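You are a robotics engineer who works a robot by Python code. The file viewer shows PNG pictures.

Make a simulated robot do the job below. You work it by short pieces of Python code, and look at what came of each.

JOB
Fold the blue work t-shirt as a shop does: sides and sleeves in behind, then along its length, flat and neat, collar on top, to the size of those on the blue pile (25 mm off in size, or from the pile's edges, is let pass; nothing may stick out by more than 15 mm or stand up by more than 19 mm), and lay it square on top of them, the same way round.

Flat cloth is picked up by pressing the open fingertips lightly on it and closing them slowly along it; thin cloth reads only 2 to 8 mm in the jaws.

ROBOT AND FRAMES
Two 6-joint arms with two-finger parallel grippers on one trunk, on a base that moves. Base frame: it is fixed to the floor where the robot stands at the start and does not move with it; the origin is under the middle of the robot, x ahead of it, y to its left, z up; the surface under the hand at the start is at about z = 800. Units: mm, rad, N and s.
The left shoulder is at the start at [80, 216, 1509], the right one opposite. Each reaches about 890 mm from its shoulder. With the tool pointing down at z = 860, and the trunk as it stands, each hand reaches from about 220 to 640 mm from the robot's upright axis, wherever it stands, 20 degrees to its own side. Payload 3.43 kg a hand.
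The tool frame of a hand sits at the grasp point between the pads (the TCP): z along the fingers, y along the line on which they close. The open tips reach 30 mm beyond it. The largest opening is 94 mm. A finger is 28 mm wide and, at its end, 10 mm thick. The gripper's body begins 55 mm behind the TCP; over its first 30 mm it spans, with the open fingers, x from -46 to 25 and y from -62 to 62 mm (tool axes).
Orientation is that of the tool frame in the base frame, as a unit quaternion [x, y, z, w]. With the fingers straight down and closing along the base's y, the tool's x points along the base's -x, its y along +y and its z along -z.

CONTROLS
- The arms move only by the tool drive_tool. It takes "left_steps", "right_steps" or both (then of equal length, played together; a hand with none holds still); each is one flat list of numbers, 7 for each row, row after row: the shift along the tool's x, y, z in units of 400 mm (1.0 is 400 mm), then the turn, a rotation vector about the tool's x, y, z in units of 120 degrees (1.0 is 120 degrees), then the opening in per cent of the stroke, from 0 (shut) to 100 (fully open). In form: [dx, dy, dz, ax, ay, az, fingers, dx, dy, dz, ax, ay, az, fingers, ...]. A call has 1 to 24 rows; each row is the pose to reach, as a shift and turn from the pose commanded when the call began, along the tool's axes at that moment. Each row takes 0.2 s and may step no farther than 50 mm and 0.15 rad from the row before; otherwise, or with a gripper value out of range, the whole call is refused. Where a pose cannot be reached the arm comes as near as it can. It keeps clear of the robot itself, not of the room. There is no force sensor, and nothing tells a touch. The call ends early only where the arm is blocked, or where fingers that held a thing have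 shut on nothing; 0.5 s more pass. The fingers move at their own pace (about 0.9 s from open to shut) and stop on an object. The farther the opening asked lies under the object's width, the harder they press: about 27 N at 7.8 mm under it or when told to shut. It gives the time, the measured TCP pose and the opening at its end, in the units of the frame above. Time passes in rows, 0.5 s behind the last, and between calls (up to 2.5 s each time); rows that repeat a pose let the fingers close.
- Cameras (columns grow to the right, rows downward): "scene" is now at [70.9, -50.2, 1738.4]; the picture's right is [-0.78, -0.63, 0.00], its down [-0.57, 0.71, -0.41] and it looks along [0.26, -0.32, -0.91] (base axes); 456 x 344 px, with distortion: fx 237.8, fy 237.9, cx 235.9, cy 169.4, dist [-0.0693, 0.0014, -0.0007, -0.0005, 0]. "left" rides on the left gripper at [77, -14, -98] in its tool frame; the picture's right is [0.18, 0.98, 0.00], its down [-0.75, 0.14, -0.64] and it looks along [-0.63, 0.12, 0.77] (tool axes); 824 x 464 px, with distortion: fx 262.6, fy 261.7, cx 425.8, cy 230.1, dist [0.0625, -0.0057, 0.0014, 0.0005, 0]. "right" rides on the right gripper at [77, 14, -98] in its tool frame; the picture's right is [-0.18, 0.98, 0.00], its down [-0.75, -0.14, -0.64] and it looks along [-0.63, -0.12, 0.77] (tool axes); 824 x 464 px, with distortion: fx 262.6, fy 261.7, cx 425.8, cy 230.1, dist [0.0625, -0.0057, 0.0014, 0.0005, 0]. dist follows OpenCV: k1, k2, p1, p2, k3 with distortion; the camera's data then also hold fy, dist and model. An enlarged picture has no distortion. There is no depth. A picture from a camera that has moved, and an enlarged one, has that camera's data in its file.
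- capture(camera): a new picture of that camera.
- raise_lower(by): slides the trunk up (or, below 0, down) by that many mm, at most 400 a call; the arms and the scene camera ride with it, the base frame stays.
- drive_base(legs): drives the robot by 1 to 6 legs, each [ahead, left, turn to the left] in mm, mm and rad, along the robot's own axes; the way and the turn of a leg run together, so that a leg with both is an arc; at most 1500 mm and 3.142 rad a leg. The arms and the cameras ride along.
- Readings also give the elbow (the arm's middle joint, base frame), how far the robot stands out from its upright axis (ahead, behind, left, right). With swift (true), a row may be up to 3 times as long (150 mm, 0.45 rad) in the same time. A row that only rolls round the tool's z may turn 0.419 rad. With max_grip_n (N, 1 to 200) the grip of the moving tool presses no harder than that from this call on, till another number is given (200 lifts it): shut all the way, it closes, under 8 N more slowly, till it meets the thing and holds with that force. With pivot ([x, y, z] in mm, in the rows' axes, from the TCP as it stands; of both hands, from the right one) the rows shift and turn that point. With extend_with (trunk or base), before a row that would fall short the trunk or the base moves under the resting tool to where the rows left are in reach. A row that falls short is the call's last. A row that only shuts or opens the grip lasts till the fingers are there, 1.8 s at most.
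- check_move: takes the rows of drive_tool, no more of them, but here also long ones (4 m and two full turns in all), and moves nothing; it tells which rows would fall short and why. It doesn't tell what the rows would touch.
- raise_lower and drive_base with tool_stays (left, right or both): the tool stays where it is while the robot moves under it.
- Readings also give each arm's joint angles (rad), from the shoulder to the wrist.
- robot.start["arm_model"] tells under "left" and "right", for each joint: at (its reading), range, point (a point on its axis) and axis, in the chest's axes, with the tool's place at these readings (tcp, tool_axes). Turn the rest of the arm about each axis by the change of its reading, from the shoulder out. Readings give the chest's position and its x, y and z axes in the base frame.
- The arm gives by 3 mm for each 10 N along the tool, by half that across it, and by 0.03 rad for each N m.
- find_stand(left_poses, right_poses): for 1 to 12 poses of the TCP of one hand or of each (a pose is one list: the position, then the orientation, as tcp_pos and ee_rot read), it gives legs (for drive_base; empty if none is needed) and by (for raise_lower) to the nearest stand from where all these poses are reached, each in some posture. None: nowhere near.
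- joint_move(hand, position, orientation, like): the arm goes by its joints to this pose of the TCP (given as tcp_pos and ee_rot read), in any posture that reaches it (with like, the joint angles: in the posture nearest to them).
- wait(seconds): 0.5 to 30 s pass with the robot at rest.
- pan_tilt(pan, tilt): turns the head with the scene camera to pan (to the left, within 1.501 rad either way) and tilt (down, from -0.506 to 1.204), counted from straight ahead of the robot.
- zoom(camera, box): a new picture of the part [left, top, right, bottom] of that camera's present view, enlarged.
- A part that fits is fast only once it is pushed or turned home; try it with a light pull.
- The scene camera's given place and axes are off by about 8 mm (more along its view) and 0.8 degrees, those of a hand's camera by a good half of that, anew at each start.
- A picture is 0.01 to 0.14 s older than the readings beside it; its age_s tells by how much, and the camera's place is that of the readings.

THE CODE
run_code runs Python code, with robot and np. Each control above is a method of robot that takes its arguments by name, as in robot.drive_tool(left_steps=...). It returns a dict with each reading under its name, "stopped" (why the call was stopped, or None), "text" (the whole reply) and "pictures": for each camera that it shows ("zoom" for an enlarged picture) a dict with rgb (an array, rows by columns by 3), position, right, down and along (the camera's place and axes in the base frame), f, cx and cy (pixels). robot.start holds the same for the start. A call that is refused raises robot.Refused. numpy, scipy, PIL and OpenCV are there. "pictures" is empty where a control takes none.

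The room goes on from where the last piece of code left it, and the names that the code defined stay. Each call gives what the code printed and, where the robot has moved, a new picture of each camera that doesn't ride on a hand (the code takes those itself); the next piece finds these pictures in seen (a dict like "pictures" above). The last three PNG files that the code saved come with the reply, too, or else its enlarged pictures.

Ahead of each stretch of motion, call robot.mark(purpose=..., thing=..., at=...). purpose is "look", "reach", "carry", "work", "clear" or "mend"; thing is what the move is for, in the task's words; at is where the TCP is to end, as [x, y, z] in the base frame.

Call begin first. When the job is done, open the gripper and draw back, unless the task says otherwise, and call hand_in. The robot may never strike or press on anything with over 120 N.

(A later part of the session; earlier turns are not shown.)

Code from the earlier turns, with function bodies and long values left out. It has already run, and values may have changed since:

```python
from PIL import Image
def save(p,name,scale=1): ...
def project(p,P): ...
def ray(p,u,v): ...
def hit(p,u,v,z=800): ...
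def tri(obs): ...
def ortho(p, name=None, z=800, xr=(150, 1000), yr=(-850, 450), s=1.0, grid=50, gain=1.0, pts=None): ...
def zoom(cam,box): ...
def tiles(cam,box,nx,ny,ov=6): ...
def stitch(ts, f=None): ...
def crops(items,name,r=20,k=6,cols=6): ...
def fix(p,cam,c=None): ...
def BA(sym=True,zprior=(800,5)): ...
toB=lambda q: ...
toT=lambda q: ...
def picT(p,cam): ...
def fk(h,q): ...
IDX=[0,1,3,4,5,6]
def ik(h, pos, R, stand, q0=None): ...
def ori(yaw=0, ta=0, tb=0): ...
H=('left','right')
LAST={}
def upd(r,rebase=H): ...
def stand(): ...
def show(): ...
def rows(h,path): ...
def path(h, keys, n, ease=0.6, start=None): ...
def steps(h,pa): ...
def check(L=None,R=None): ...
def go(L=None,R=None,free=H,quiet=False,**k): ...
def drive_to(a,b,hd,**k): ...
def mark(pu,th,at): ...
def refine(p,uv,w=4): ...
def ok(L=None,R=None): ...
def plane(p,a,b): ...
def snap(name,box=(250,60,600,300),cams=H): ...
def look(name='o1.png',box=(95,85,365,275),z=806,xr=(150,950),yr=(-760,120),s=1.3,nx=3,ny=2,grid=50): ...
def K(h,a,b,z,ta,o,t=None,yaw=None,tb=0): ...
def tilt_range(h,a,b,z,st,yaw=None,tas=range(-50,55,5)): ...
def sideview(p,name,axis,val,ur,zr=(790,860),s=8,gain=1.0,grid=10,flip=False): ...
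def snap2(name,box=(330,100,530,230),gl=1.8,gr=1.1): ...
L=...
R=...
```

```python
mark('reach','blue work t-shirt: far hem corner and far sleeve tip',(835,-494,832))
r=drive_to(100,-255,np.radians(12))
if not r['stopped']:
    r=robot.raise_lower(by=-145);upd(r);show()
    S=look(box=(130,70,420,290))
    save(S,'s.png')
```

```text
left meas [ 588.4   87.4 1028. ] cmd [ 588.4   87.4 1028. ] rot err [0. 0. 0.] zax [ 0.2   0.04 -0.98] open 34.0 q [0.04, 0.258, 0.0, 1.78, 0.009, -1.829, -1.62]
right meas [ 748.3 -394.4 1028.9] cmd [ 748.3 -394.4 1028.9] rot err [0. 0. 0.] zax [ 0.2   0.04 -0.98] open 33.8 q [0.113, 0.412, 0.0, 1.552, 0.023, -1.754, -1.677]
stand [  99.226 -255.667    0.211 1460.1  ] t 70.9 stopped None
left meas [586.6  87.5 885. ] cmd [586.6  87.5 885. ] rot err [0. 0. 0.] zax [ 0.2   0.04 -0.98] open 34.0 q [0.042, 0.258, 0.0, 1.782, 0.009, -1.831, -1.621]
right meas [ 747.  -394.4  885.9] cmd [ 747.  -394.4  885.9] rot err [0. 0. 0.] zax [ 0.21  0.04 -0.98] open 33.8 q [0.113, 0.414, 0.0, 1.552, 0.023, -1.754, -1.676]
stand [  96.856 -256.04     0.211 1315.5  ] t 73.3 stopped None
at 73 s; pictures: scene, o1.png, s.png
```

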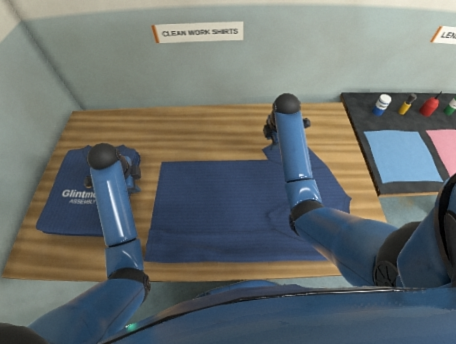

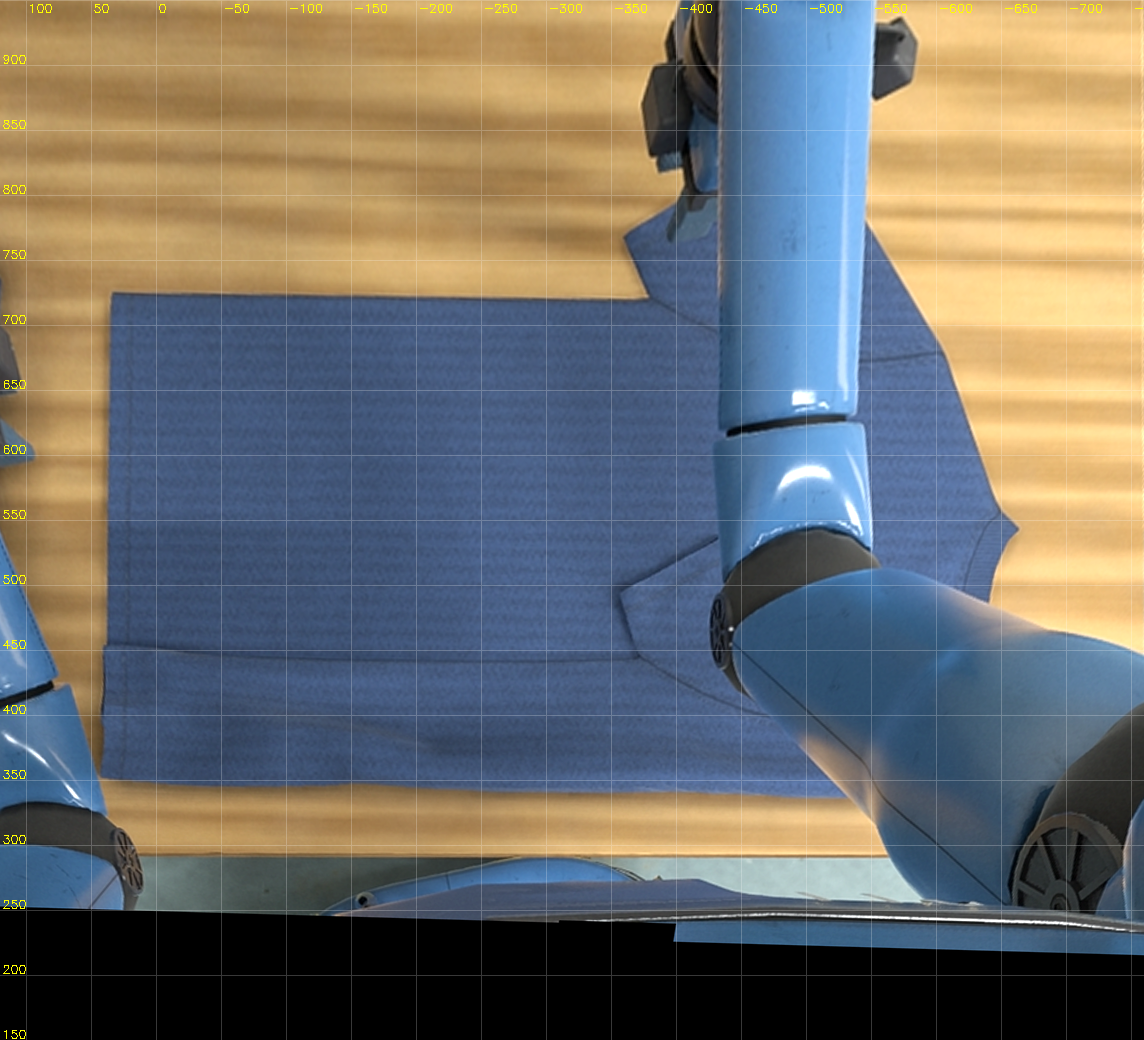

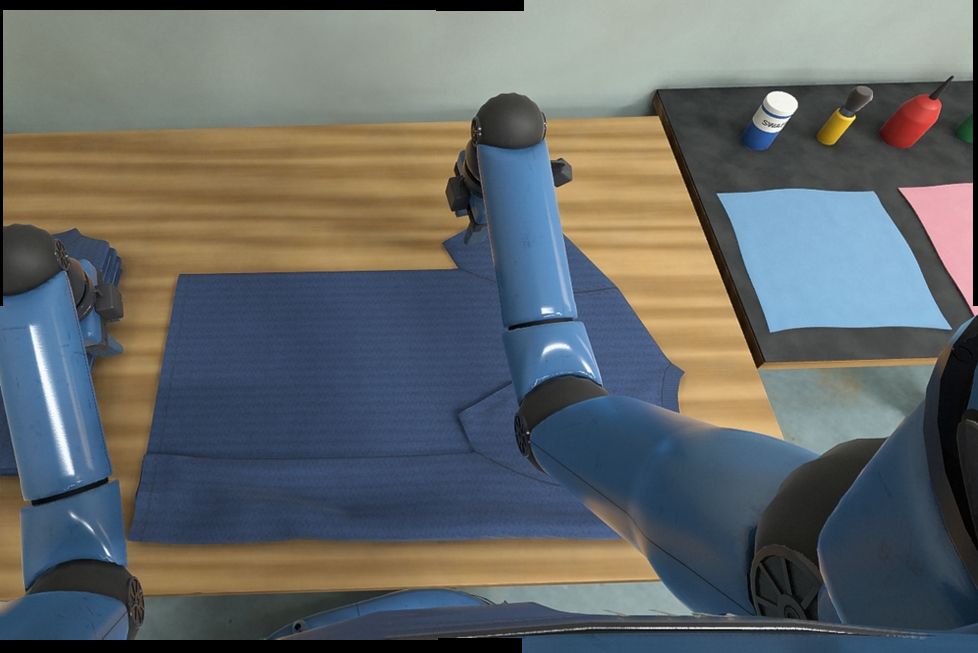

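```python
L=path('left',[K('left',690,24,845,3,36,.7),K('left',710,17,826,0,36,1)],10,ease=.5)
R=path('right',[K('right',820,-480,845,3,36,.7),K('right',834,-496,826,0,36,1)],10,ease=.5)
if ok(L,R):
    go(L,R)
    zs=[zoom(c,(280,60,580,260)) for c in H]
    a=ortho(picT(zs[0],'left'),'o1.png',z=805,xr=(660,760),yr=(-30,70),s=6,grid=10,gain=1.6,pts=[(692,17),(728,17)])
    b=ortho(picT(zs[1],'right'),'o2.png',z=805,xr=(780,880),yr=(-550,-450),s=6,grid=10,pts=[(816,-496),(852,-496)])
    Image.fromarray(np.hstack([np.array(Image.open(n)) for n in('o1.png','o2.png')])).save('h.png')
    import os;os.remove('o1.png');os.remove('o2.png')
```

```text
[('left', 24.0, 0.053), ('right', 22.1, 0.055)] every row is in reach
left meas [710.6  16.7 855.1] cmd [710.  17. 856.] rot err [-0.004 -0.002  0.001] zax [ 0. -0. -1.] open 37.0 q [-0.133, 0.702, 0.0, 0.979, 0.003, -1.679, -1.648]
right meas [ 833.8 -496.6  854.9] cmd [ 834. -496.  856.] rot err [ 0.002 -0.004 -0.001] zax [ 0.  0. -1.] open 37.0 q [0.286, 0.853, 0.0, 0.695, 0.002, -1.541, -1.646]
stand [  97.365 -256.061    0.211 1315.5  ] t 75.7 stopped None
at 76 s; pictures: scene, h.png
```

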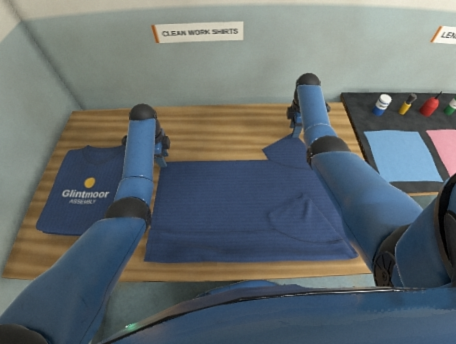

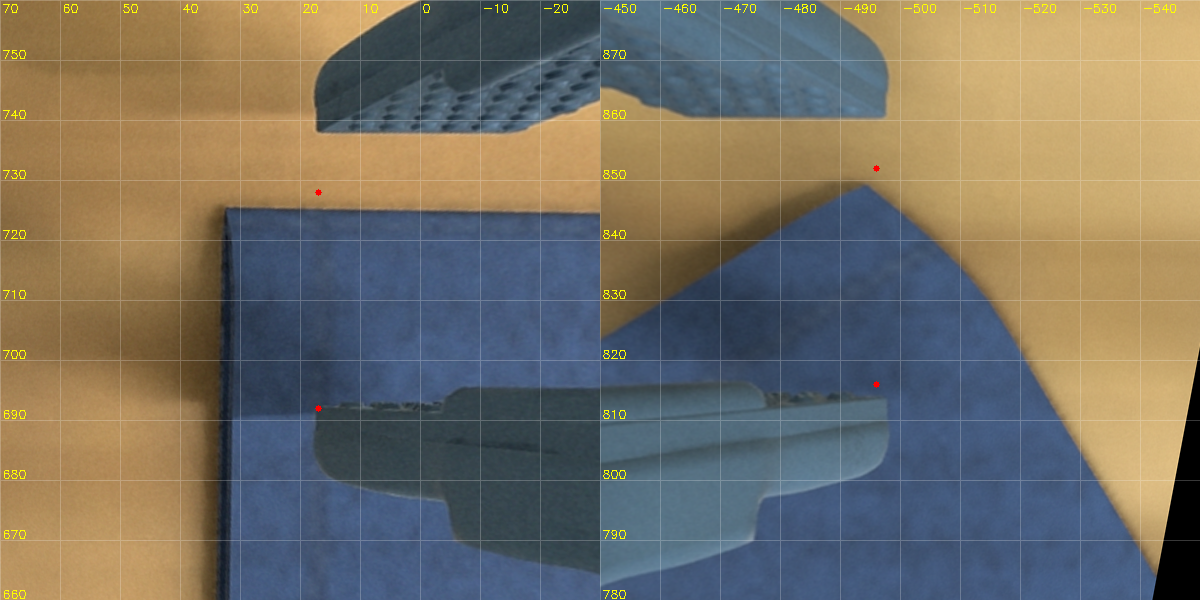

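```python
L=path('left',[K('left',710,17,801,0,36)],5,ease=.9)
R=path('right',[K('right',834,-495,801,0,36)],5,ease=.9)
if ok(L,R):
    go(L,R,free=());zs=snap2('h.png')
```

```text
[('left', 8.9, 0.002), ('right', 8.8, 0.002)] every row is in reach
left meas [710.1  16.5 832.7] cmd [710.  17. 831.] rot err [ 0.007 -0.001  0.001] zax [ 0.    0.01 -1.  ] open 37.0 q [-0.136, 0.707, 0.0, 0.899, -0.007, -1.606, -1.646]
right meas [ 834.1 -494.5  832.2] cmd [ 834. -495.  831.] rot err [ 0.003  0.003 -0.001] zax [-0.  0. -1.] open 37.0 q [0.283, 0.904, 0.0, 0.52, 0.0, -1.428, -1.642]
stand [  96.772 -256.155    0.211 1315.6  ] t 77.2 stopped None
at 77 s; pictures: scene, h.png
```

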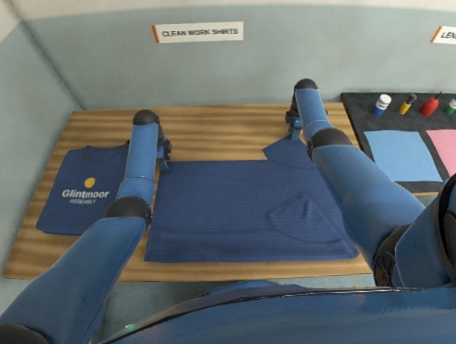

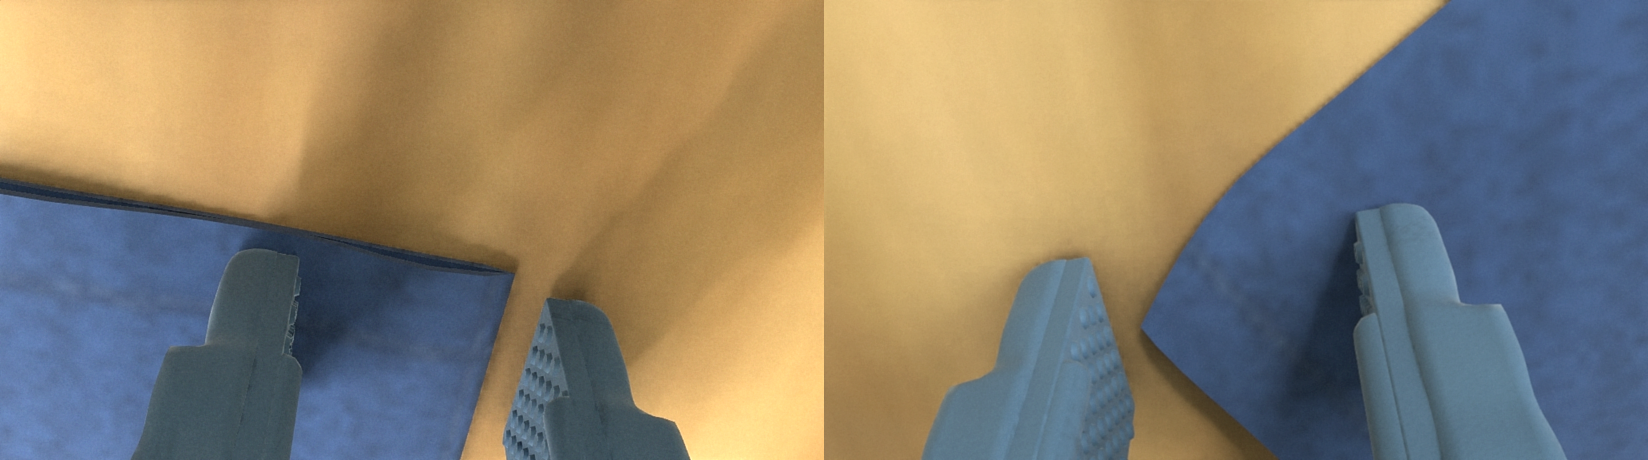

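```python
mark('work','blue work t-shirt: pinch the far hem corner and sleeve tip',(694,17,831))
ops=[31,26,21,16,11,0,0];sh=[0,3,5.5,8,10.5,14,16]
L=[K('left',710-d,17,801,0,o) for d,o in zip(sh,ops)];R=[K('right',834-d,-495,801,0,o) for d,o in zip(sh,ops)]
go(L,R,free=());zs=snap2('h.png')
```

```text
left meas [694.2  16.6 832.6] cmd [694.  17. 831.] rot err [ 0.003  0.    -0.001] zax [-0.  0. -1.] open 4.6 q [-0.133, 0.641, 0.0, 1.014, -0.003, -1.656, -1.649]
right meas [ 818.1 -494.9  832.2] cmd [ 818. -495.  831.] rot err [ 0.003  0.003 -0.001] zax [-0.  0. -1.] open 4.2 q [0.286, 0.796, 0.0, 0.731, 0.002, -1.531, -1.646]
stand [  96.772 -256.155    0.211 1315.5  ] t 79.8 stopped None
at 80 s; pictures: scene, h.png
```

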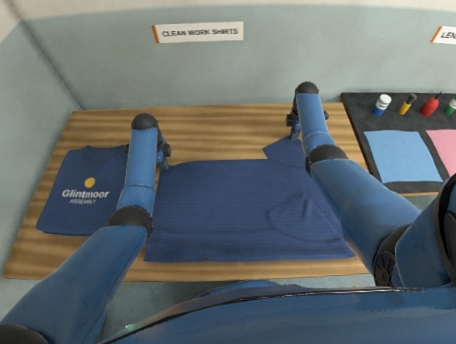

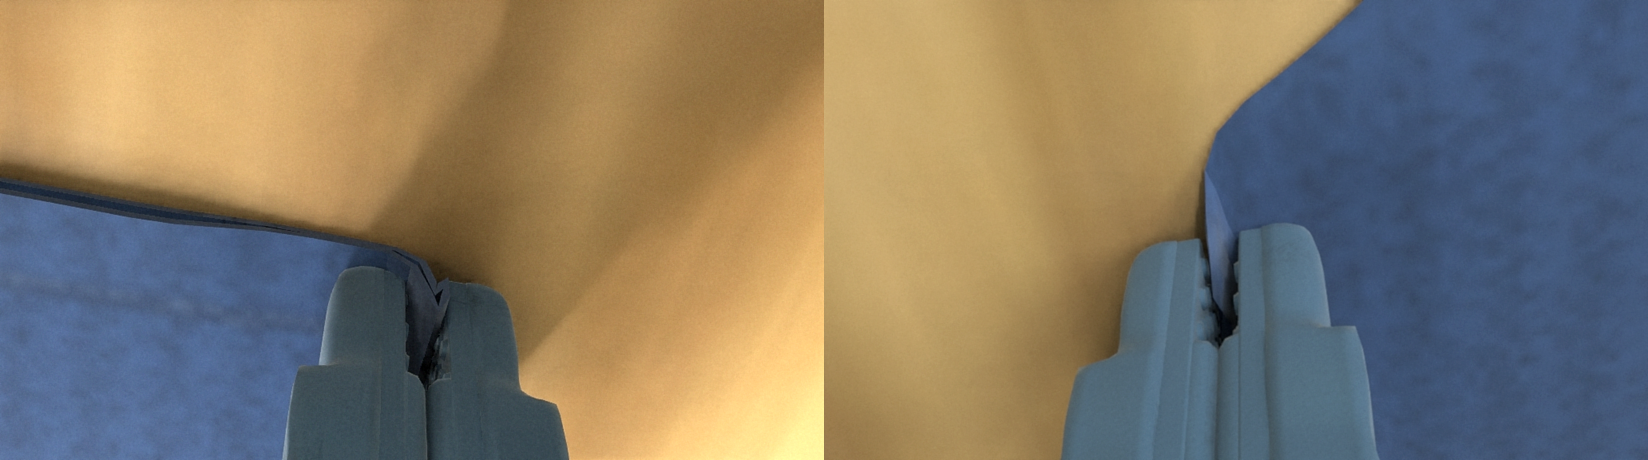

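```python
mark('work','blue work t-shirt: fold the far side and sleeve in',(425,-494,850))
done=False
for tt,tm,te in ((36,30,25),(42,28,15),(46,25,8)):
    L=path('left',[K('left',690,17,812,0,0,.06),K('left',667,17,838,4,0,.27),K('left',628,18,866,14,0,.52),K('left',601,19,844,26,0,.76),K('left',583,19,819,35,0,1)],24,ease=.35)
    R=path('right',[K('right',805,-495,820,0,0,.06),K('right',727,-495,908,12,0,.27),K('right',620,-495,995,tt,0,.52),K('right',521,-495,910,tm,0,.76),K('right',435,-495,824,te,0,1)],24,ease=.35)
    if ok(L,R): go(L,R);done=True;break
if done:
    S=look(box=(130,120,400,290));save(S,'s.png');zs=snap('h.png',box=(100,0,724,350))
```

```text
[('left', 12.5, 0.048), ('right', 34.6, 0.094)] right hand would fall short: row 18, 19, 20, 21, 22, 23, 24 (row 18: the arm would meet the robot's body; short by 22.0 mm and 0.017 rad; no clear posture reaches the last pose from here; it does with the base -100.0 mm ahead and 0.0 to the left; it does with the tool turned by [-0.227, 0.035, -0.105] rad about the base axes; with extend_with the robot looks for a place from which the rows are in reach)
[('left', 12.5, 0.048), ('right', 34.8, 0.117)] right hand would fall short: row 18, 19, 20, 21, 22, 23, 24 (row 18: the arm would meet the robot's body; short by 4.0 mm and 0.0 rad; no clear posture reaches the last pose from here; it does with the base -71.0 mm ahead and 71.0 to the left; it does with the tool turned by [-0.244, 0.035, -0.07] rad about the base axes; with extend_with the robot looks for a place from which the rows are in reach)
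[('left', 12.5, 0.048), ('right', 35.0, 0.133)] right hand would fall short: row 21, 22, 23, 24 (row 21: the arm would meet the robot's body; short by 17.0 mm and 0.035 rad; no clear posture reaches the last pose from here; it does with the base -71.0 mm ahead and 71.0 to the left; it does with the tool turned by [-0.209, -0.157, -0.017] rad about the base axes; with extend_with the robot looks for a place from which the rows are in reach)
at 80 s; pictures: scene
```

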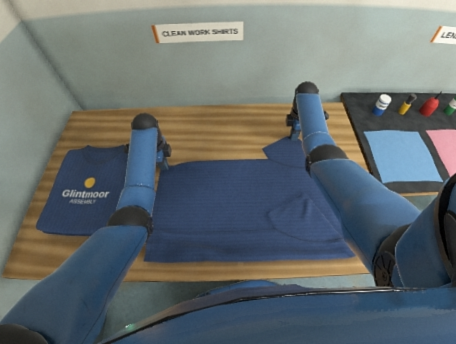

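```python
done=False
for tt,tm,te,tb in ((36,28,22,-14),(36,25,15,-16),(36,22,8,-20)):
    L=path('left',[K('left',690,17,812,0,0,.06),K('left',667,17,838,4,0,.27),K('left',628,18,866,14,0,.52),K('left',601,19,844,26,0,.76),K('left',583,19,819,35,0,1)],24,ease=.35)
    R=path('right',[K('right',805,-495,820,0,0,.06),K('right',727,-495,908,12,0,.27),K('right',620,-495,995,tt,0,.52,tb=tb*.4),K('right',521,-495,910,tm,0,.76,tb=tb*.85),K('right',435,-495,825,te,0,1,tb=tb)],24,ease=.35)
    if ok(L,R): go(L,R);done=True;print(te,tb);break
if done:
    S=look(box=(130,120,400,290));save(S,'s.png');zs=snap('h.png',box=(100,0,724,350))
```

```text
[('left', 12.5, 0.048), ('right', 34.6, 0.096)] every row is in reach
left meas [565.2  19.3 843.7] cmd [565.8  19.  843.6] rot err [0.    0.001 0.001] zax [ 0.57  0.   -0.82] open 4.4 q [-0.061, -0.082, 0.0, 1.96, 0.089, -1.272, -1.719]
right meas [ 424.  -487.5  853.6] cmd [ 423.8 -488.3  852. ] rot err [0.003 0.008 0.001] zax [ 0.37 -0.22 -0.9 ] open 4.0 q [0.148, -0.649, 0.0, 2.443, -0.248, -1.424, -1.569]
stand [  96.954 -256.025    0.211 1315.5  ] t 85.6 stopped None
22 -14
at 86 s; pictures: scene, o1.png, s.png, h.png
```

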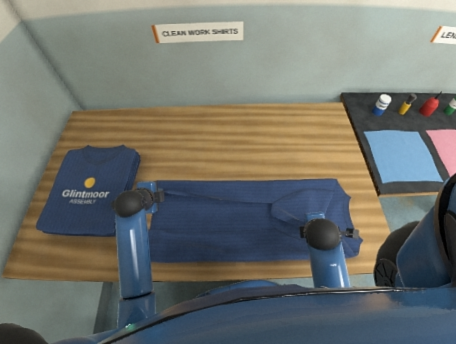

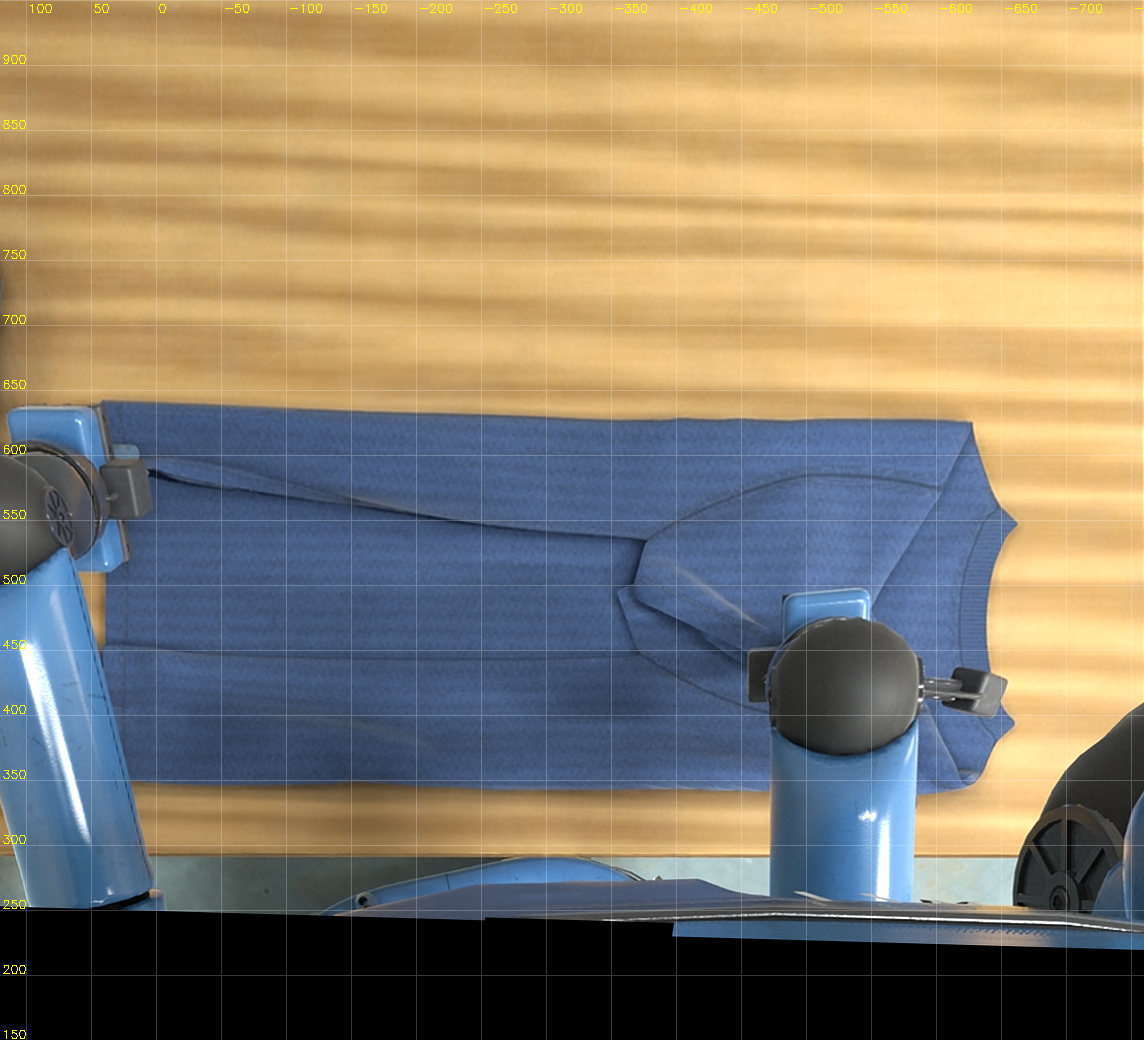

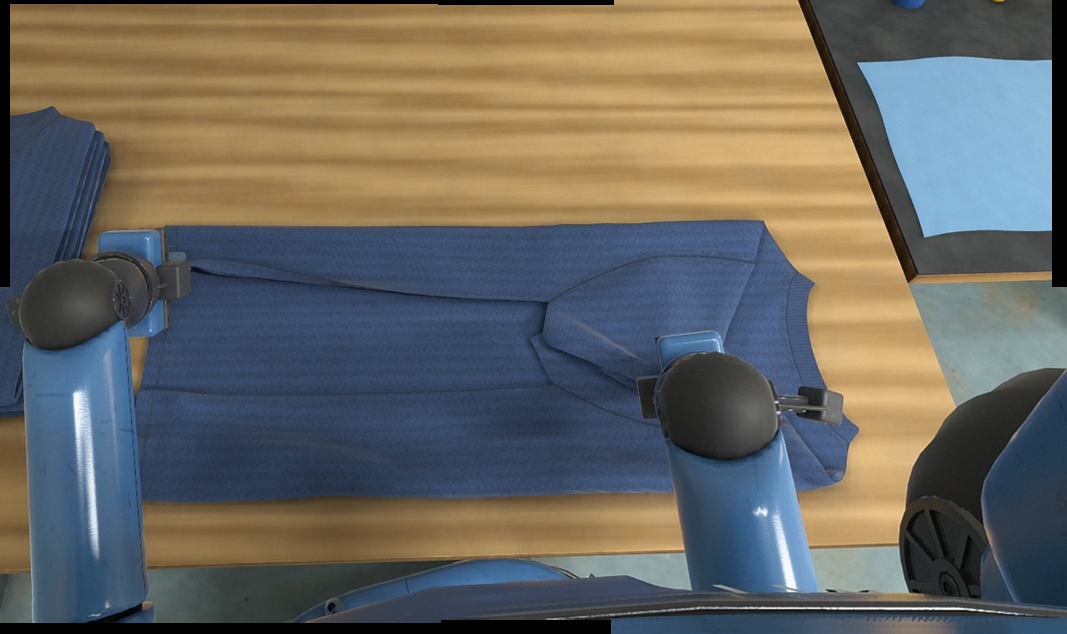

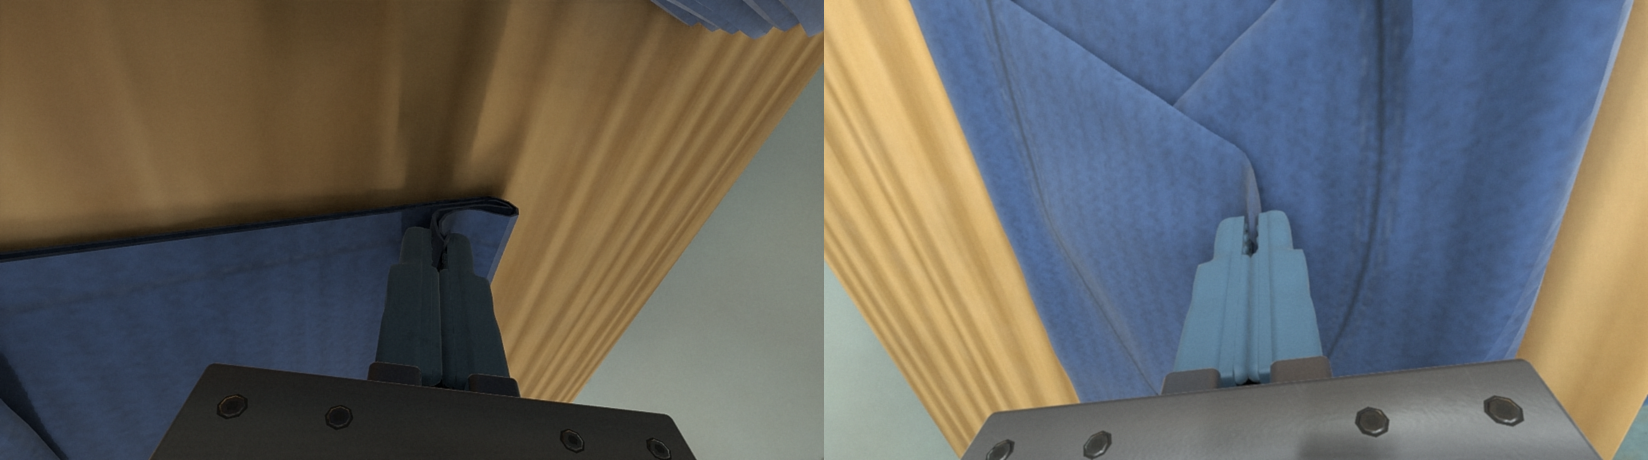

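```python
L=path('left',[K('left',564,19,817,35,0)],5,ease=.6)
done=False
for te,tb in ((20,-15),(15,-17),(10,-20)):
    R=path('right',[K('right',421,-495,821,te,0,tb=tb)],5,ease=.6)
    if ok(L,R): go(L,R);done=True;print(te,tb);break
if done:
    S=look(box=(130,160,380,280),xr=(300,680),s=1.5,grid=25);zs=snap2('h.png',box=(280,80,600,280))
```

```text
[('left', 5.8, 0.0), ('right', 4.5, 0.011)] every row is in reach
left meas [546.9  19.3 841.6] cmd [546.8  19.  841.6] rot err [0.    0.001 0.001] zax [ 0.57  0.   -0.82] open 4.4 q [-0.052, -0.133, 0.0, 2.004, 0.094, -1.267, -1.728]
right meas [ 410.7 -487.3  848.7] cmd [ 410.7 -487.7  848.2] rot err [ 0.001 -0.005  0.002] zax [ 0.35 -0.24 -0.91] open 4.0 q [0.106, -0.679, 0.0, 2.442, -0.283, -1.429, -1.522]
stand [  96.954 -256.025    0.211 1315.5  ] t 86.9 stopped None
20 -15
at 87 s; pictures: scene, o1.png, h.png
```

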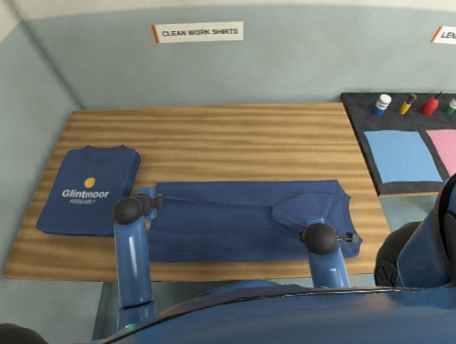

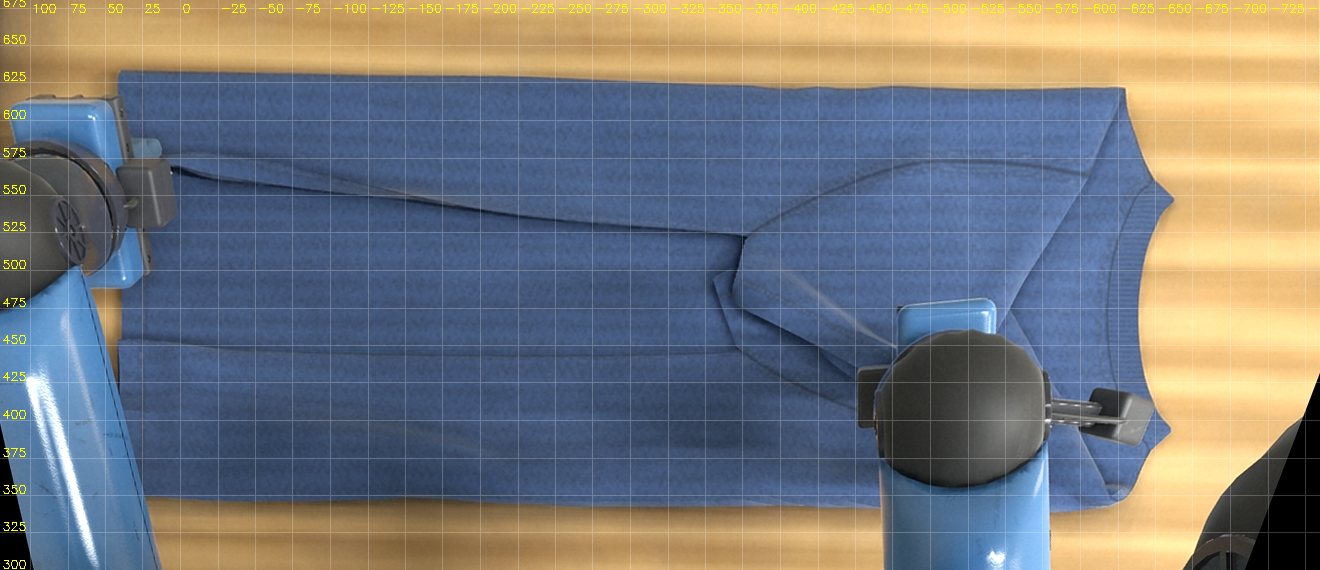

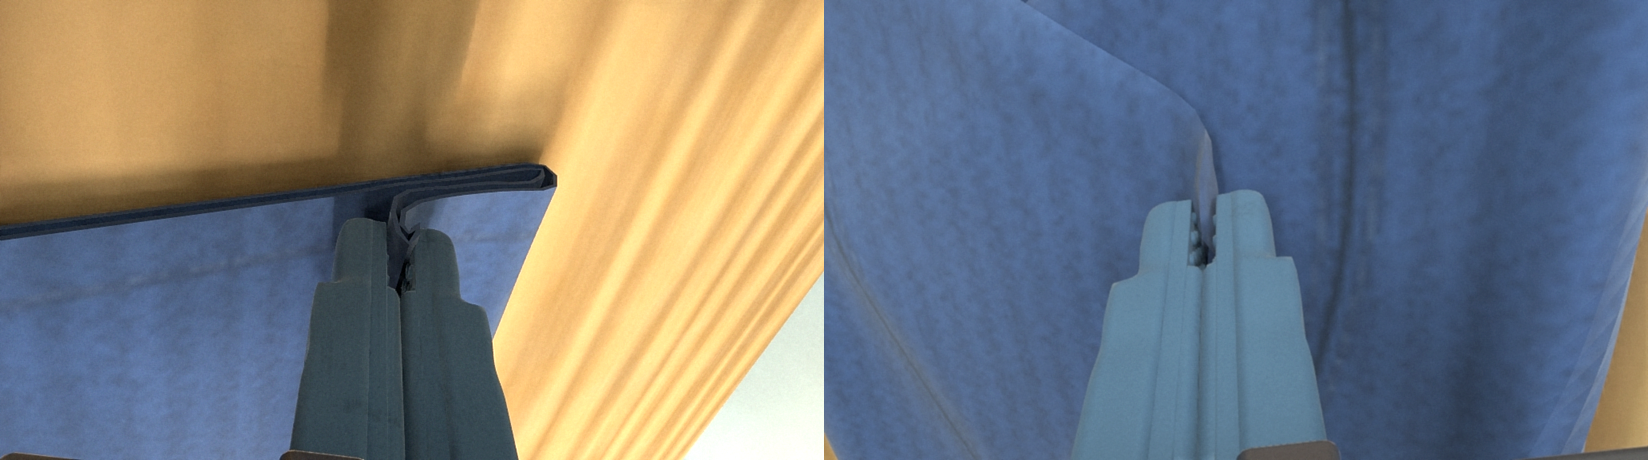

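```python
def segd(p1,q1,p2,q2):
    t=np.linspace(0,1,15)[:,None];A=p1+(q1-p1)*t;B=p2+(q2-p2)*t
    return np.linalg.norm(A[:,None]-B[None],axis=2).min()
def caps(h,p,R_,pts):
    x,y,z=R_.T
    return [(pts[1],pts[3],62),(pts[3],pts[5],46),(pts[5],p-70*z,42),(p-70*z-35*y,p-70*z+35*y,32),(p-98*z+77*x,p-130*z+40*x,24),(p-105*z-45*x,p-135*z-45*x,24),(p-50*z,p+25*z,20)]
def pair(kl,kr,st,ql=None,qr=None):
    out=[]
    for h,k,q0 in(('left',kl,ql),('right',kr,qr)):
        q,e,pts=ik(h,k[0],k[1],st,q0=q0 if q0 is not None else [0,.3,0,1.5,0,-1.6,0]);out.append((q,e,pts,caps(h,k[0],k[1],pts)))
    cl=min(segd(a[0],a[1],b[0],b[1])-a[2]-b[2] for a in out[0][3] for b in out[1][3])
    bd=[min(segd(o[2][3],o[2][5],np.array([st[0],st[1],700]),np.array([st[0],st[1],st[3]])),999) for o in out]
    return out,cl,bd
def rep(name,kl,kr,st):
    o,cl,bd=pair(kl,kr,st);print(name,'L',o[0][0][IDX].round(2),round(o[0][1]),'R',o[1][0][IDX].round(2),round(o[1][1]),'gap',round(cl),'body',np.round(bd))
K0=lambda a,b,z,ta=0,tb=0,o=0,t=None,yaw=0:K('left',a,b,z,ta,o,t,yaw=yaw,tb=tb)
A=stand();print(A)
rep('G',K0(385,18,802),K0(597,18,802),A)
rep('mid',K0(385,-146,953,20,0),K0(597,-146,953,20,10),A)
for cz in (1315,1500):
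    A2=A.copy();A2[3]=cz
    rep('mid %d'%cz,K0(385,-146,953,10,0),K0(597,-146,953,10,10),A2)
    for ta,tbl,tbr in((35,0,0),(30,-30,20),(45,-30,30)):
        rep('T %d %s'%(cz,(ta,tbl,tbr)),K0(385,-297,1103,ta,tbl),K0(597,-297,1103,ta,tbr),A2)
for B in [(80,-520,np.radians(12),1480),(60,-560,np.radians(12),1460),(60,-560,0,1460),(60,-600,np.radians(20),1460)]:
    print(B)
    rep(' T',K0(385,-297,1103,35,0),K0(597,-297,1103,25,15),B)
    rep(' m',K0(385,-450,965,12,5),K0(597,-450,965,10,15),B)
    rep(' E',K0(385,-598,828,0,20),K0(597,-598,828,0,25),B)
    rep(' F',K0(385,-310,820,0,-30),K0(597,-310,820,0,-30),B)
```

```text
[  96.95438146 -256.0247213     0.21059752 1315.5       ]
G L [-0.03 -0.24  2.18 -0.   -1.95 -0.18] 0 R [-0.68  0.8   0.72  0.   -1.52  0.89] 0 gap 42 body [220. 304.]
mid L [-0.81 -0.21  2.57 -0.24 -2.01  0.46] 23 R [-0.52  0.3   2.03 -0.11 -1.95  0.7 ] 0 gap 39 body [207. 250.]
mid 1315 L [-0.71 -0.22  2.57 -0.1  -2.01  0.44] 45 R [-0.45  0.35  1.95  0.03 -2.01  0.7 ] 12 gap 44 body [215. 267.]
T 1315 (35, 0, 0) L [-1.41  0.17  2.53 -0.82 -2.01  0.54] 62 R [-0.38  0.22  2.55 -0.42 -2.01  0.25] 44 gap -21 body [113. 254.]
T 1315 (30, -30, 20) L [-1.13  0.19  2.57 -0.21 -2.01  0.92] 54 R [-0.09  0.21  2.57  0.18 -2.01  0.53] 40 gap 36 body [164. 281.]
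T 1315 (45, -30, 30) L [-1.4   0.18  2.57 -0.71 -1.99  0.92] 41 R [-0.09  0.21  2.57  0.16 -1.93  0.63] 32 gap 35 body [115. 279.]
mid 1500 L [-0.71 -0.3   2.12 -0.08 -1.66  0.49] 0 R [-0.46  0.2   1.57  0.03 -1.53  0.68] 0 gap 52 body [216. 244.]
T 1500 (35, 0, 0) L [-1.36 -0.05  2.26 -0.58 -1.87  0.88] 0 R [-0.35 -0.08  2.28 -0.31 -1.67  0.45] 0 gap -25 body [125. 231.]
T 1500 (30, -30, 20) L [-1.09 -0.3   2.43 -0.11 -1.41  1.  ] 0 R [-0.1  -0.12  2.32  0.13 -1.6   0.45] 0 gap 49 body [172. 230.]
T 1500 (45, -30, 30) L [-1.33 -0.38  2.37 -0.54 -1.25  1.31] 0 R [-0.11 -0.33  2.34  0.13 -1.11  0.54] 0 gap 35 body [131. 223.]
(80, -520, np.float64(0.20943951023931956), 1480)
 T L [-0.25 -0.48  2.57 -0.03 -1.49  0.04] 37 R [-0.68  0.42  1.73 -0.18 -1.68  0.88] 0 gap 76 body [229. 244.]
 m L [-0.88 -0.17  2.1  -0.2  -1.81  0.6 ] 0 R [-0.31  0.16  1.72  0.13 -1.59  0.57] 0 gap 54 body [199. 252.]
 E L [-1.17  0.39  0.94 -0.2  -1.62  0.98] 0 R [ 0.17  0.14  1.28  0.44 -1.41 -0.03] 0 gap -36 body [159. 284.]
 F L [ 0.14 -0.15  1.54  0.49 -1.59 -0.39] 0 R [-0.71  0.84  0.22 -0.3  -1.21  1.01] 82 gap 42 body [224. 305.]
(60, -560, np.float64(0.20943951023931956), 1460)
 T L [ 0.05 -0.31  2.57  0.18 -1.7  -0.2 ] 36 R [-0.7   0.55  1.58 -0.19 -1.66  0.9 ] 0 gap 76 body [213. 261.]
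 m L [-0.72 -0.17  2.17 -0.18 -1.85  0.44] 0 R [-0.37  0.27  1.62  0.12 -1.61  0.62] 0 gap 56 body [214. 264.]
 E L [-1.08  0.3   1.15 -0.22 -1.71  0.87] 0 R [ 0.07  0.19  1.27  0.44 -1.42  0.08] 0 gap -31 body [173. 291.]
 F L [ 0.24 -0.07  1.53  0.47 -1.69 -0.45] 0 R [-0.72  0.89  0.22 -0.29 -1.2   1.  ] 100 gap 42 body [238. 310.]
(60, -560, 0, 1460)
 T L [ 0.59 -0.45  2.57  0.44 -1.64 -0.49] 60 R [-0.87  0.67  1.37 -0.17 -1.56  0.89] 0 gap 76 body [149. 245.]
 m L [-0.57 -0.3   2.28 -0.19 -1.84  0.5 ] 0 R [-0.57  0.41  1.42  0.12 -1.54  0.61] 0 gap 56 body [225. 259.]
 E L [-0.94  0.18  1.32 -0.21 -1.77  0.92] 0 R [-0.17  0.34  1.05  0.44 -1.34  0.08] 0 gap -17 body [194. 301.]
 F L [ 0.55 -0.16  1.62  0.45 -1.73 -0.54] 0 R [-0.89  0.91  0.22 -0.3  -1.13  0.97] 127 gap 42 body [213. 275.]
(60, -600, np.float64(0.3490658503988659), 1460)
 T L [ 0.02 -0.23  2.57  0.22 -1.77 -0.27] 6 R [-0.62  0.56  1.57 -0.22 -1.67  0.96] 0 gap 76 body [218. 275.]
 m L [-0.7  -0.13  2.13 -0.16 -1.83  0.29] 0 R [-0.3   0.25  1.66  0.1  -1.61  0.69] 0 gap 56 body [217. 268.]
 E L [-1.11  0.28  1.17 -0.25 -1.7   0.76] 0 R [ 0.15  0.13  1.36  0.43 -1.41  0.14] 0 gap -23 body [168. 281.]
 F L [ 0.15  0.06  1.38  0.46 -1.7  -0.5 ] 0 R [-0.63  0.89  0.22 -0.27 -1.21  1.04] 101 gap 42 body [264. 329.]
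at 87 s; pictures: none, as the robot has not moved
```

```python
def aik(h,p,R_,st):
    sg=1 if h=='left' else -1;c,s=np.cos(st[2]),np.sin(st[2])
    Sh=np.array([st[0]+79.7*c-sg*215.7*s,st[1]+79.7*s+sg*215.7*c,st[3]]);Wr=p-205*R_[:,2];d=Wr-Sh
    az=np.arctan2(d[1],d[0]);r=np.hypot(d[0],d[1]);D=np.linalg.norm(d);L1,L2=364.2,320.1
    if D>L1+L2-3 or D<150: return None
    al=np.arccos((L1**2+D**2-L2**2)/(2*L1*D));th=np.arctan2(r,-d[2])-al
    u=np.array([np.cos(az),np.sin(az),0]);El=Sh+L1*(np.sin(th)*u-np.cos(th)*np.array([0,0,1]))
    f=Wr-El;ph=np.arctan2(f@u,-f[2])+np.radians(6.7);ax=np.sin(ph)*u-np.cos(ph)*np.array([0,0,1])
    j2=th-np.radians(5.85);j4=ph-j2;j6=np.arccos(np.clip(ax@R_[:,2],-1,1));j1=(az-st[2]+np.pi)%(2*np.pi)-np.pi
    m=min(1.8675-abs(j1),j2+1.15,2.5656-j4,2.007-j6,(L1+L2-D)/100+.0,j6-.25)
    return m,[None,Sh,None,El,None,Wr],(j1,j2,j4,j6)
def bodyd(pts,st):
    t=np.linspace(0,1,9)[:,None];P=pts[3]+(pts[5]-pts[3])*t
    return np.hypot(P[:,0]-st[0],P[:,1]-st[1]).min()
def best_tilts(tl,tr,st,pref=(0,0),yaw=(0,0),tas=range(-10,65,10),tbs=range(-50,55,10),gapmin=48):
    cand=[]
    for h,tp,yw in(('left',tl,yaw[0]),('right',tr,yaw[1])):
        c=[]
        for ta in tas:
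            for tb in tbs:
                p,R_,_=K0(*tp,ta,tb,yaw=yw);o=aik(h,p,R_,st)
                if o and o[0]>.06 and bodyd(o[1],st)>185: c.append((np.hypot(1.3*(ta-pref[0]),tb-pref[1]),ta,tb,caps(h,p,R_,o[1])))
        c.sort(key=lambda x:x[0]);cand.append(c[:14])
    prs=sorted(((a[0]+b[0],i,j) for i,a in enumerate(cand[0]) for j,b in enumerate(cand[1])))
    for cst,i,j in prs[:70]:
        a,b=cand[0][i],cand[1][j];g=min(segd(x[0],x[1],y[0],y[1])-x[2]-y[2] for x in a[3] for y in b[3])
        if g>=gapmin: return (a[1:3],b[1:3],int(g))
    return None
print(aik('left',*K0(385,18,802)[:2],A)[2],aik('right',*K0(597,18,802)[:2],A)[2])
for B in [(0,-480,10,1505),(-30,-480,10,1490),(-30,-520,10,1490),(0,-520,15,1505),(-30,-480,0,1490),(-60,-500,10,1470)]:
    st=(B[0],B[1],np.radians(B[2]),B[3]);print(B)
    for nm,b,z,pf in(('mid',-146,953,(0,0)),('T',-297,1103,(0,0)),('m',-450,965,(0,10)),('E',-598,828,(0,25))):
        print('  ',nm,best_tilts((385,b,z),(597,b,z),st,pf))
for nm,b,z in(('q',-90,898),('mid',-146,953)):
    print(nm,best_tilts((385,b,z),(597,b,z),A,gapmin=40),best_tilts((385,b,z),(597,b,z),(*A[:3],1500),gapmin=40))
```

```text
(np.float64(-0.030630177448744522), np.float64(-0.23972467134223652), np.float64(2.1873448180747372), np.float64(1.9476201467325007)) (np.float64(0.6823704445229706), np.float64(0.7983698711460575), np.float64(0.7254178740598439), np.float64(1.5237877452059014))
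(0, -480, 10, 1505)
   mid ((0, -10), (20, 40), 54)
   T ((20, -10), (0, 0), 93)
   m ((0, -10), (0, 10), 53)
   E ((0, 0), (0, 30), 50)
(-30, -480, 10, 1490)
   mid None
   T ((20, -20), (0, 0), 99)
   m ((0, -10), (0, 10), 53)
   E ((10, 0), (0, 20), 52)
(-30, -520, 10, 1490)
   mid None
   T ((30, 0), (0, 10), 117)
   m ((10, 0), (0, 10), 49)
   E ((10, 0), (0, 20), 63)
(0, -520, 15, 1505)
   mid None
   T ((20, 0), (0, 0), 86)
   m ((10, 0), (0, 10), 52)
   E ((0, -10), (0, 20), 63)
(-30, -480, 0, 1490)
   mid None
   T ((30, 0), (0, 10), 117)
   m ((0, -10), (0, 10), 53)
   E ((0, -10), (10, 20), 48)
(-60, -500, 10, 1470)
   mid None
   T ((30, 0), (0, 10), 114)
   m ((0, -10), (0, 10), 53)
   E ((0, -10), (10, 30), 63)
q ((20, -30), (10, 10), 96) ((0, 0), (0, 0), 42)
mid ((60, -50), (10, 30), 119) ((0, 0), (0, 0), 41)
at 87 s; pictures: none, as the robot has not moved
```

```python
mark('clear','blue work t-shirt: far side',(540,19,880))
L=path('left',[K('left',563,19,821,35,14,.4),K('left',557,19,832,33,30,1)],4,ease=0)
R=path('right',[K('right',421,-495,824,20,14,.4,tb=-15),K('right',421,-495,838,20,30,1,tb=-15)],4,ease=0)
stL=L[-1];stR=R[-1]
L+=path('left',[K('left',520,20,858,24,36,.2,yaw=-76),K('left',410,22,852,4,40,.65,yaw=-22),K0(386,22,835,0,0,40,1)],20,ease=.3,start=stL)
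R+=path('right',[K('right',450,-450,880,16,36,.2,yaw=76,tb=-8),K('right',575,-150,880,5,40,.66,yaw=24),K0(598,21,835,0,0,40,1)],20,ease=.3,start=stR)
if ok(L,R):
    mark('reach','blue work t-shirt: the two hem corners',(598,21,865))
    go(L,R)
    S=look(box=(130,160,380,280),xr=(300,680),s=1.5,grid=25)
    zs=snap2('h.png',box=(200,20,660,300),gl=1.3,gr=1.3)
```

```text
[('left', 16.8, 0.144), ('right', 53.9, 0.135)] left hand would fall short: row 16, 17, 18, 19, 20, 21, 22, 23, 24 (row 16: joint 5 at its end (1 is at the shoulder); short by 3.0 mm and 0.035 rad; the last pose is in reach with the trunk moved by 50.0 mm; with extend_with the robot looks for a place from which the rows are in reach)
right hand would fall short: row 12, 13, 14, 15, 16, 17, 18, 19, 20 (row 12: joint 5 at its end (1 is at the shoulder); short by 34.0 mm and 0.105 rad; another posture of the arm reaches the last pose; with extend_with the robot looks for a place from which the rows are in reach)
at 87 s; pictures: scene
```

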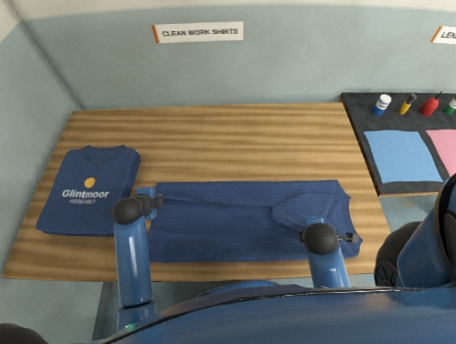

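```python
def common(tl,tr,sts,pref=(0,0),tas=range(-10,55,10),tbs=range(-50,55,10),gapmin=45,yaw=(0,0)):
    cand=[]
    for h,tp,yw in(('left',tl,yaw[0]),('right',tr,yaw[1])):
        c=[]
        for ta in tas:
            for tb in tbs:
                p,R_,_=K0(*tp,ta,tb,yaw=yw);os_=[aik(h,p,R_,st) for st in sts]
                if all(o and o[0]>.06 and bodyd(o[1],st)>185 for o,st in zip(os_,sts)): c.append((np.hypot(1.3*(ta-pref[0]),tb-pref[1]),ta,tb,[caps(h,p,R_,o[1]) for o in os_]))
        c.sort(key=lambda x:x[0]);cand.append(c[:12])
    prs=sorted(((a[0]+b[0],i,j) for i,a in enumerate(cand[0]) for j,b in enumerate(cand[1])))
    for cst,i,j in prs[:40]:
        a,b=cand[0][i],cand[1][j];g=min(segd(x[0],x[1],y[0],y[1])-x[2]-y[2] for ca,cb in zip(a[3],b[3]) for x in ca for y in cb)
        if g>=gapmin: return (a[1:3],b[1:3],int(g))
    return None,len(cand[0]),len(cand[1])
for G in [(80,-90,12,1470),(70,-130,12,1440),(90,-130,12,1460),(90,-130,18,1475)]:
    g=np.array([G[0],G[1],np.radians(G[2]),G[3]]);Bs=np.array([-10,-490,np.radians(10),G[3]])
    print(G,[np.round(aik(h,*K0(a,21,801)[:2],g)[0],2) if aik(h,*K0(a,21,801)[:2],g) else None for h,a in(('left',386),('right',598))])
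    for b in (-146,-190,-240):
        print('  ',b,common((385,b,807-b),(597,b,807-b),[g,(g+Bs)/2,Bs]))
    for nm,b,z,pf in(('T',-297,1103,(0,0)),('m',-450,965,(0,10)),('E',-598,828,(0,25))):
        print('  ',nm,best_tilts((385,b,z),(597,b,z),Bs,pf))
```

```text
(80, -90, 12, 1470) [np.float64(0.54), np.float64(0.23)]
   -146 ((10, -20), (20, 40), 74)
   -190 ((20, -40), (10, 20), 53)
   -240 (None, 0, 12)
   T ((30, 0), (0, 0), 91)
   m ((0, -10), (0, 10), 53)
   E ((0, 0), (0, 40), 57)
(70, -130, 12, 1440) [np.float64(0.45), np.float64(0.16)]
   -146 ((10, -10), (20, 30), 57)
   -190 ((20, -30), (10, 20), 51)
   -240 (None, 0, 12)
   T ((30, -30), (0, 0), 118)
   m ((10, -10), (0, 10), 64)
   E ((0, -10), (0, 30), 59)
(90, -130, 12, 1460) [np.float64(0.51), np.float64(0.15)]
   -146 ((10, -10), (20, 30), 62)
   -190 ((20, -30), (10, 20), 56)
   -240 ((20, -50), (20, 20), 54)
   T ((30, 10), (0, 0), 69)
   m ((0, -10), (0, 10), 53)
   E ((0, 0), (0, 40), 48)
(90, -130, 18, 1475) [np.float64(0.56), np.float64(0.24)]
   -146 ((10, -20), (20, 40), 76)
   -190 ((20, -40), (10, 20), 70)
   -240 (None, 0, 12)
   T ((30, 0), (0, 0), 92)
   m ((0, 0), (0, 20), 51)
   E ((0, -10), (0, 20), 50)
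at 87 s; pictures: none, as the robot has not moved
```

```python
mark('clear','blue work t-shirt: far side',(540,19,1000))
L=path('left',[K('left',563,19,821,35,14,.4),K('left',555,19,834,33,32,1)],4,ease=0)
R=path('right',[K('right',421,-495,824,20,14,.4,tb=-15),K('right',421,-495,838,20,32,1,tb=-15)],4,ease=0)
if ok(L,R):
    go(L,R,quiet=True)
    r=robot.raise_lower(by=145);upd(r)
    mark('reach','blue work t-shirt: the two hem corners',(598,21,865))
    r=drive_to(90,-130,np.radians(12))
    S=look(box=(150,150,400,290),xr=(300,680),s=1.5,grid=25);save(S,'s.png')
    RE=stitch(tiles('right',[0,0,824,330],3,2),f=450);save(RE,'ra.png')
```

```text
[('left', 7.9, 0.015), ('right', 7.5, 0.003)] every row is in reach
left meas [ 532.5  146.3 1003.7] cmd [ 532.5  146.3 1003.7] rot err [0. 0. 0.] zax [ 0.55 -0.   -0.84] open 31.5 q [-0.052, -0.126, 0.0, 2.065, 0.087, -1.368, -1.721]
right meas [ 404.2 -360.3 1010.2] cmd [ 404.2 -360.3 1010.2] rot err [0. 0. 0.] zax [ 0.34 -0.25 -0.91] open 32.1 q [0.099, -0.665, 0.0, 2.489, -0.291, -1.497, -1.529]
stand [  90.242 -127.401    0.209 1460.4  ] t 92.6 stopped None
at 93 s; pictures: scene, o1.png, s.png, ra.png
```

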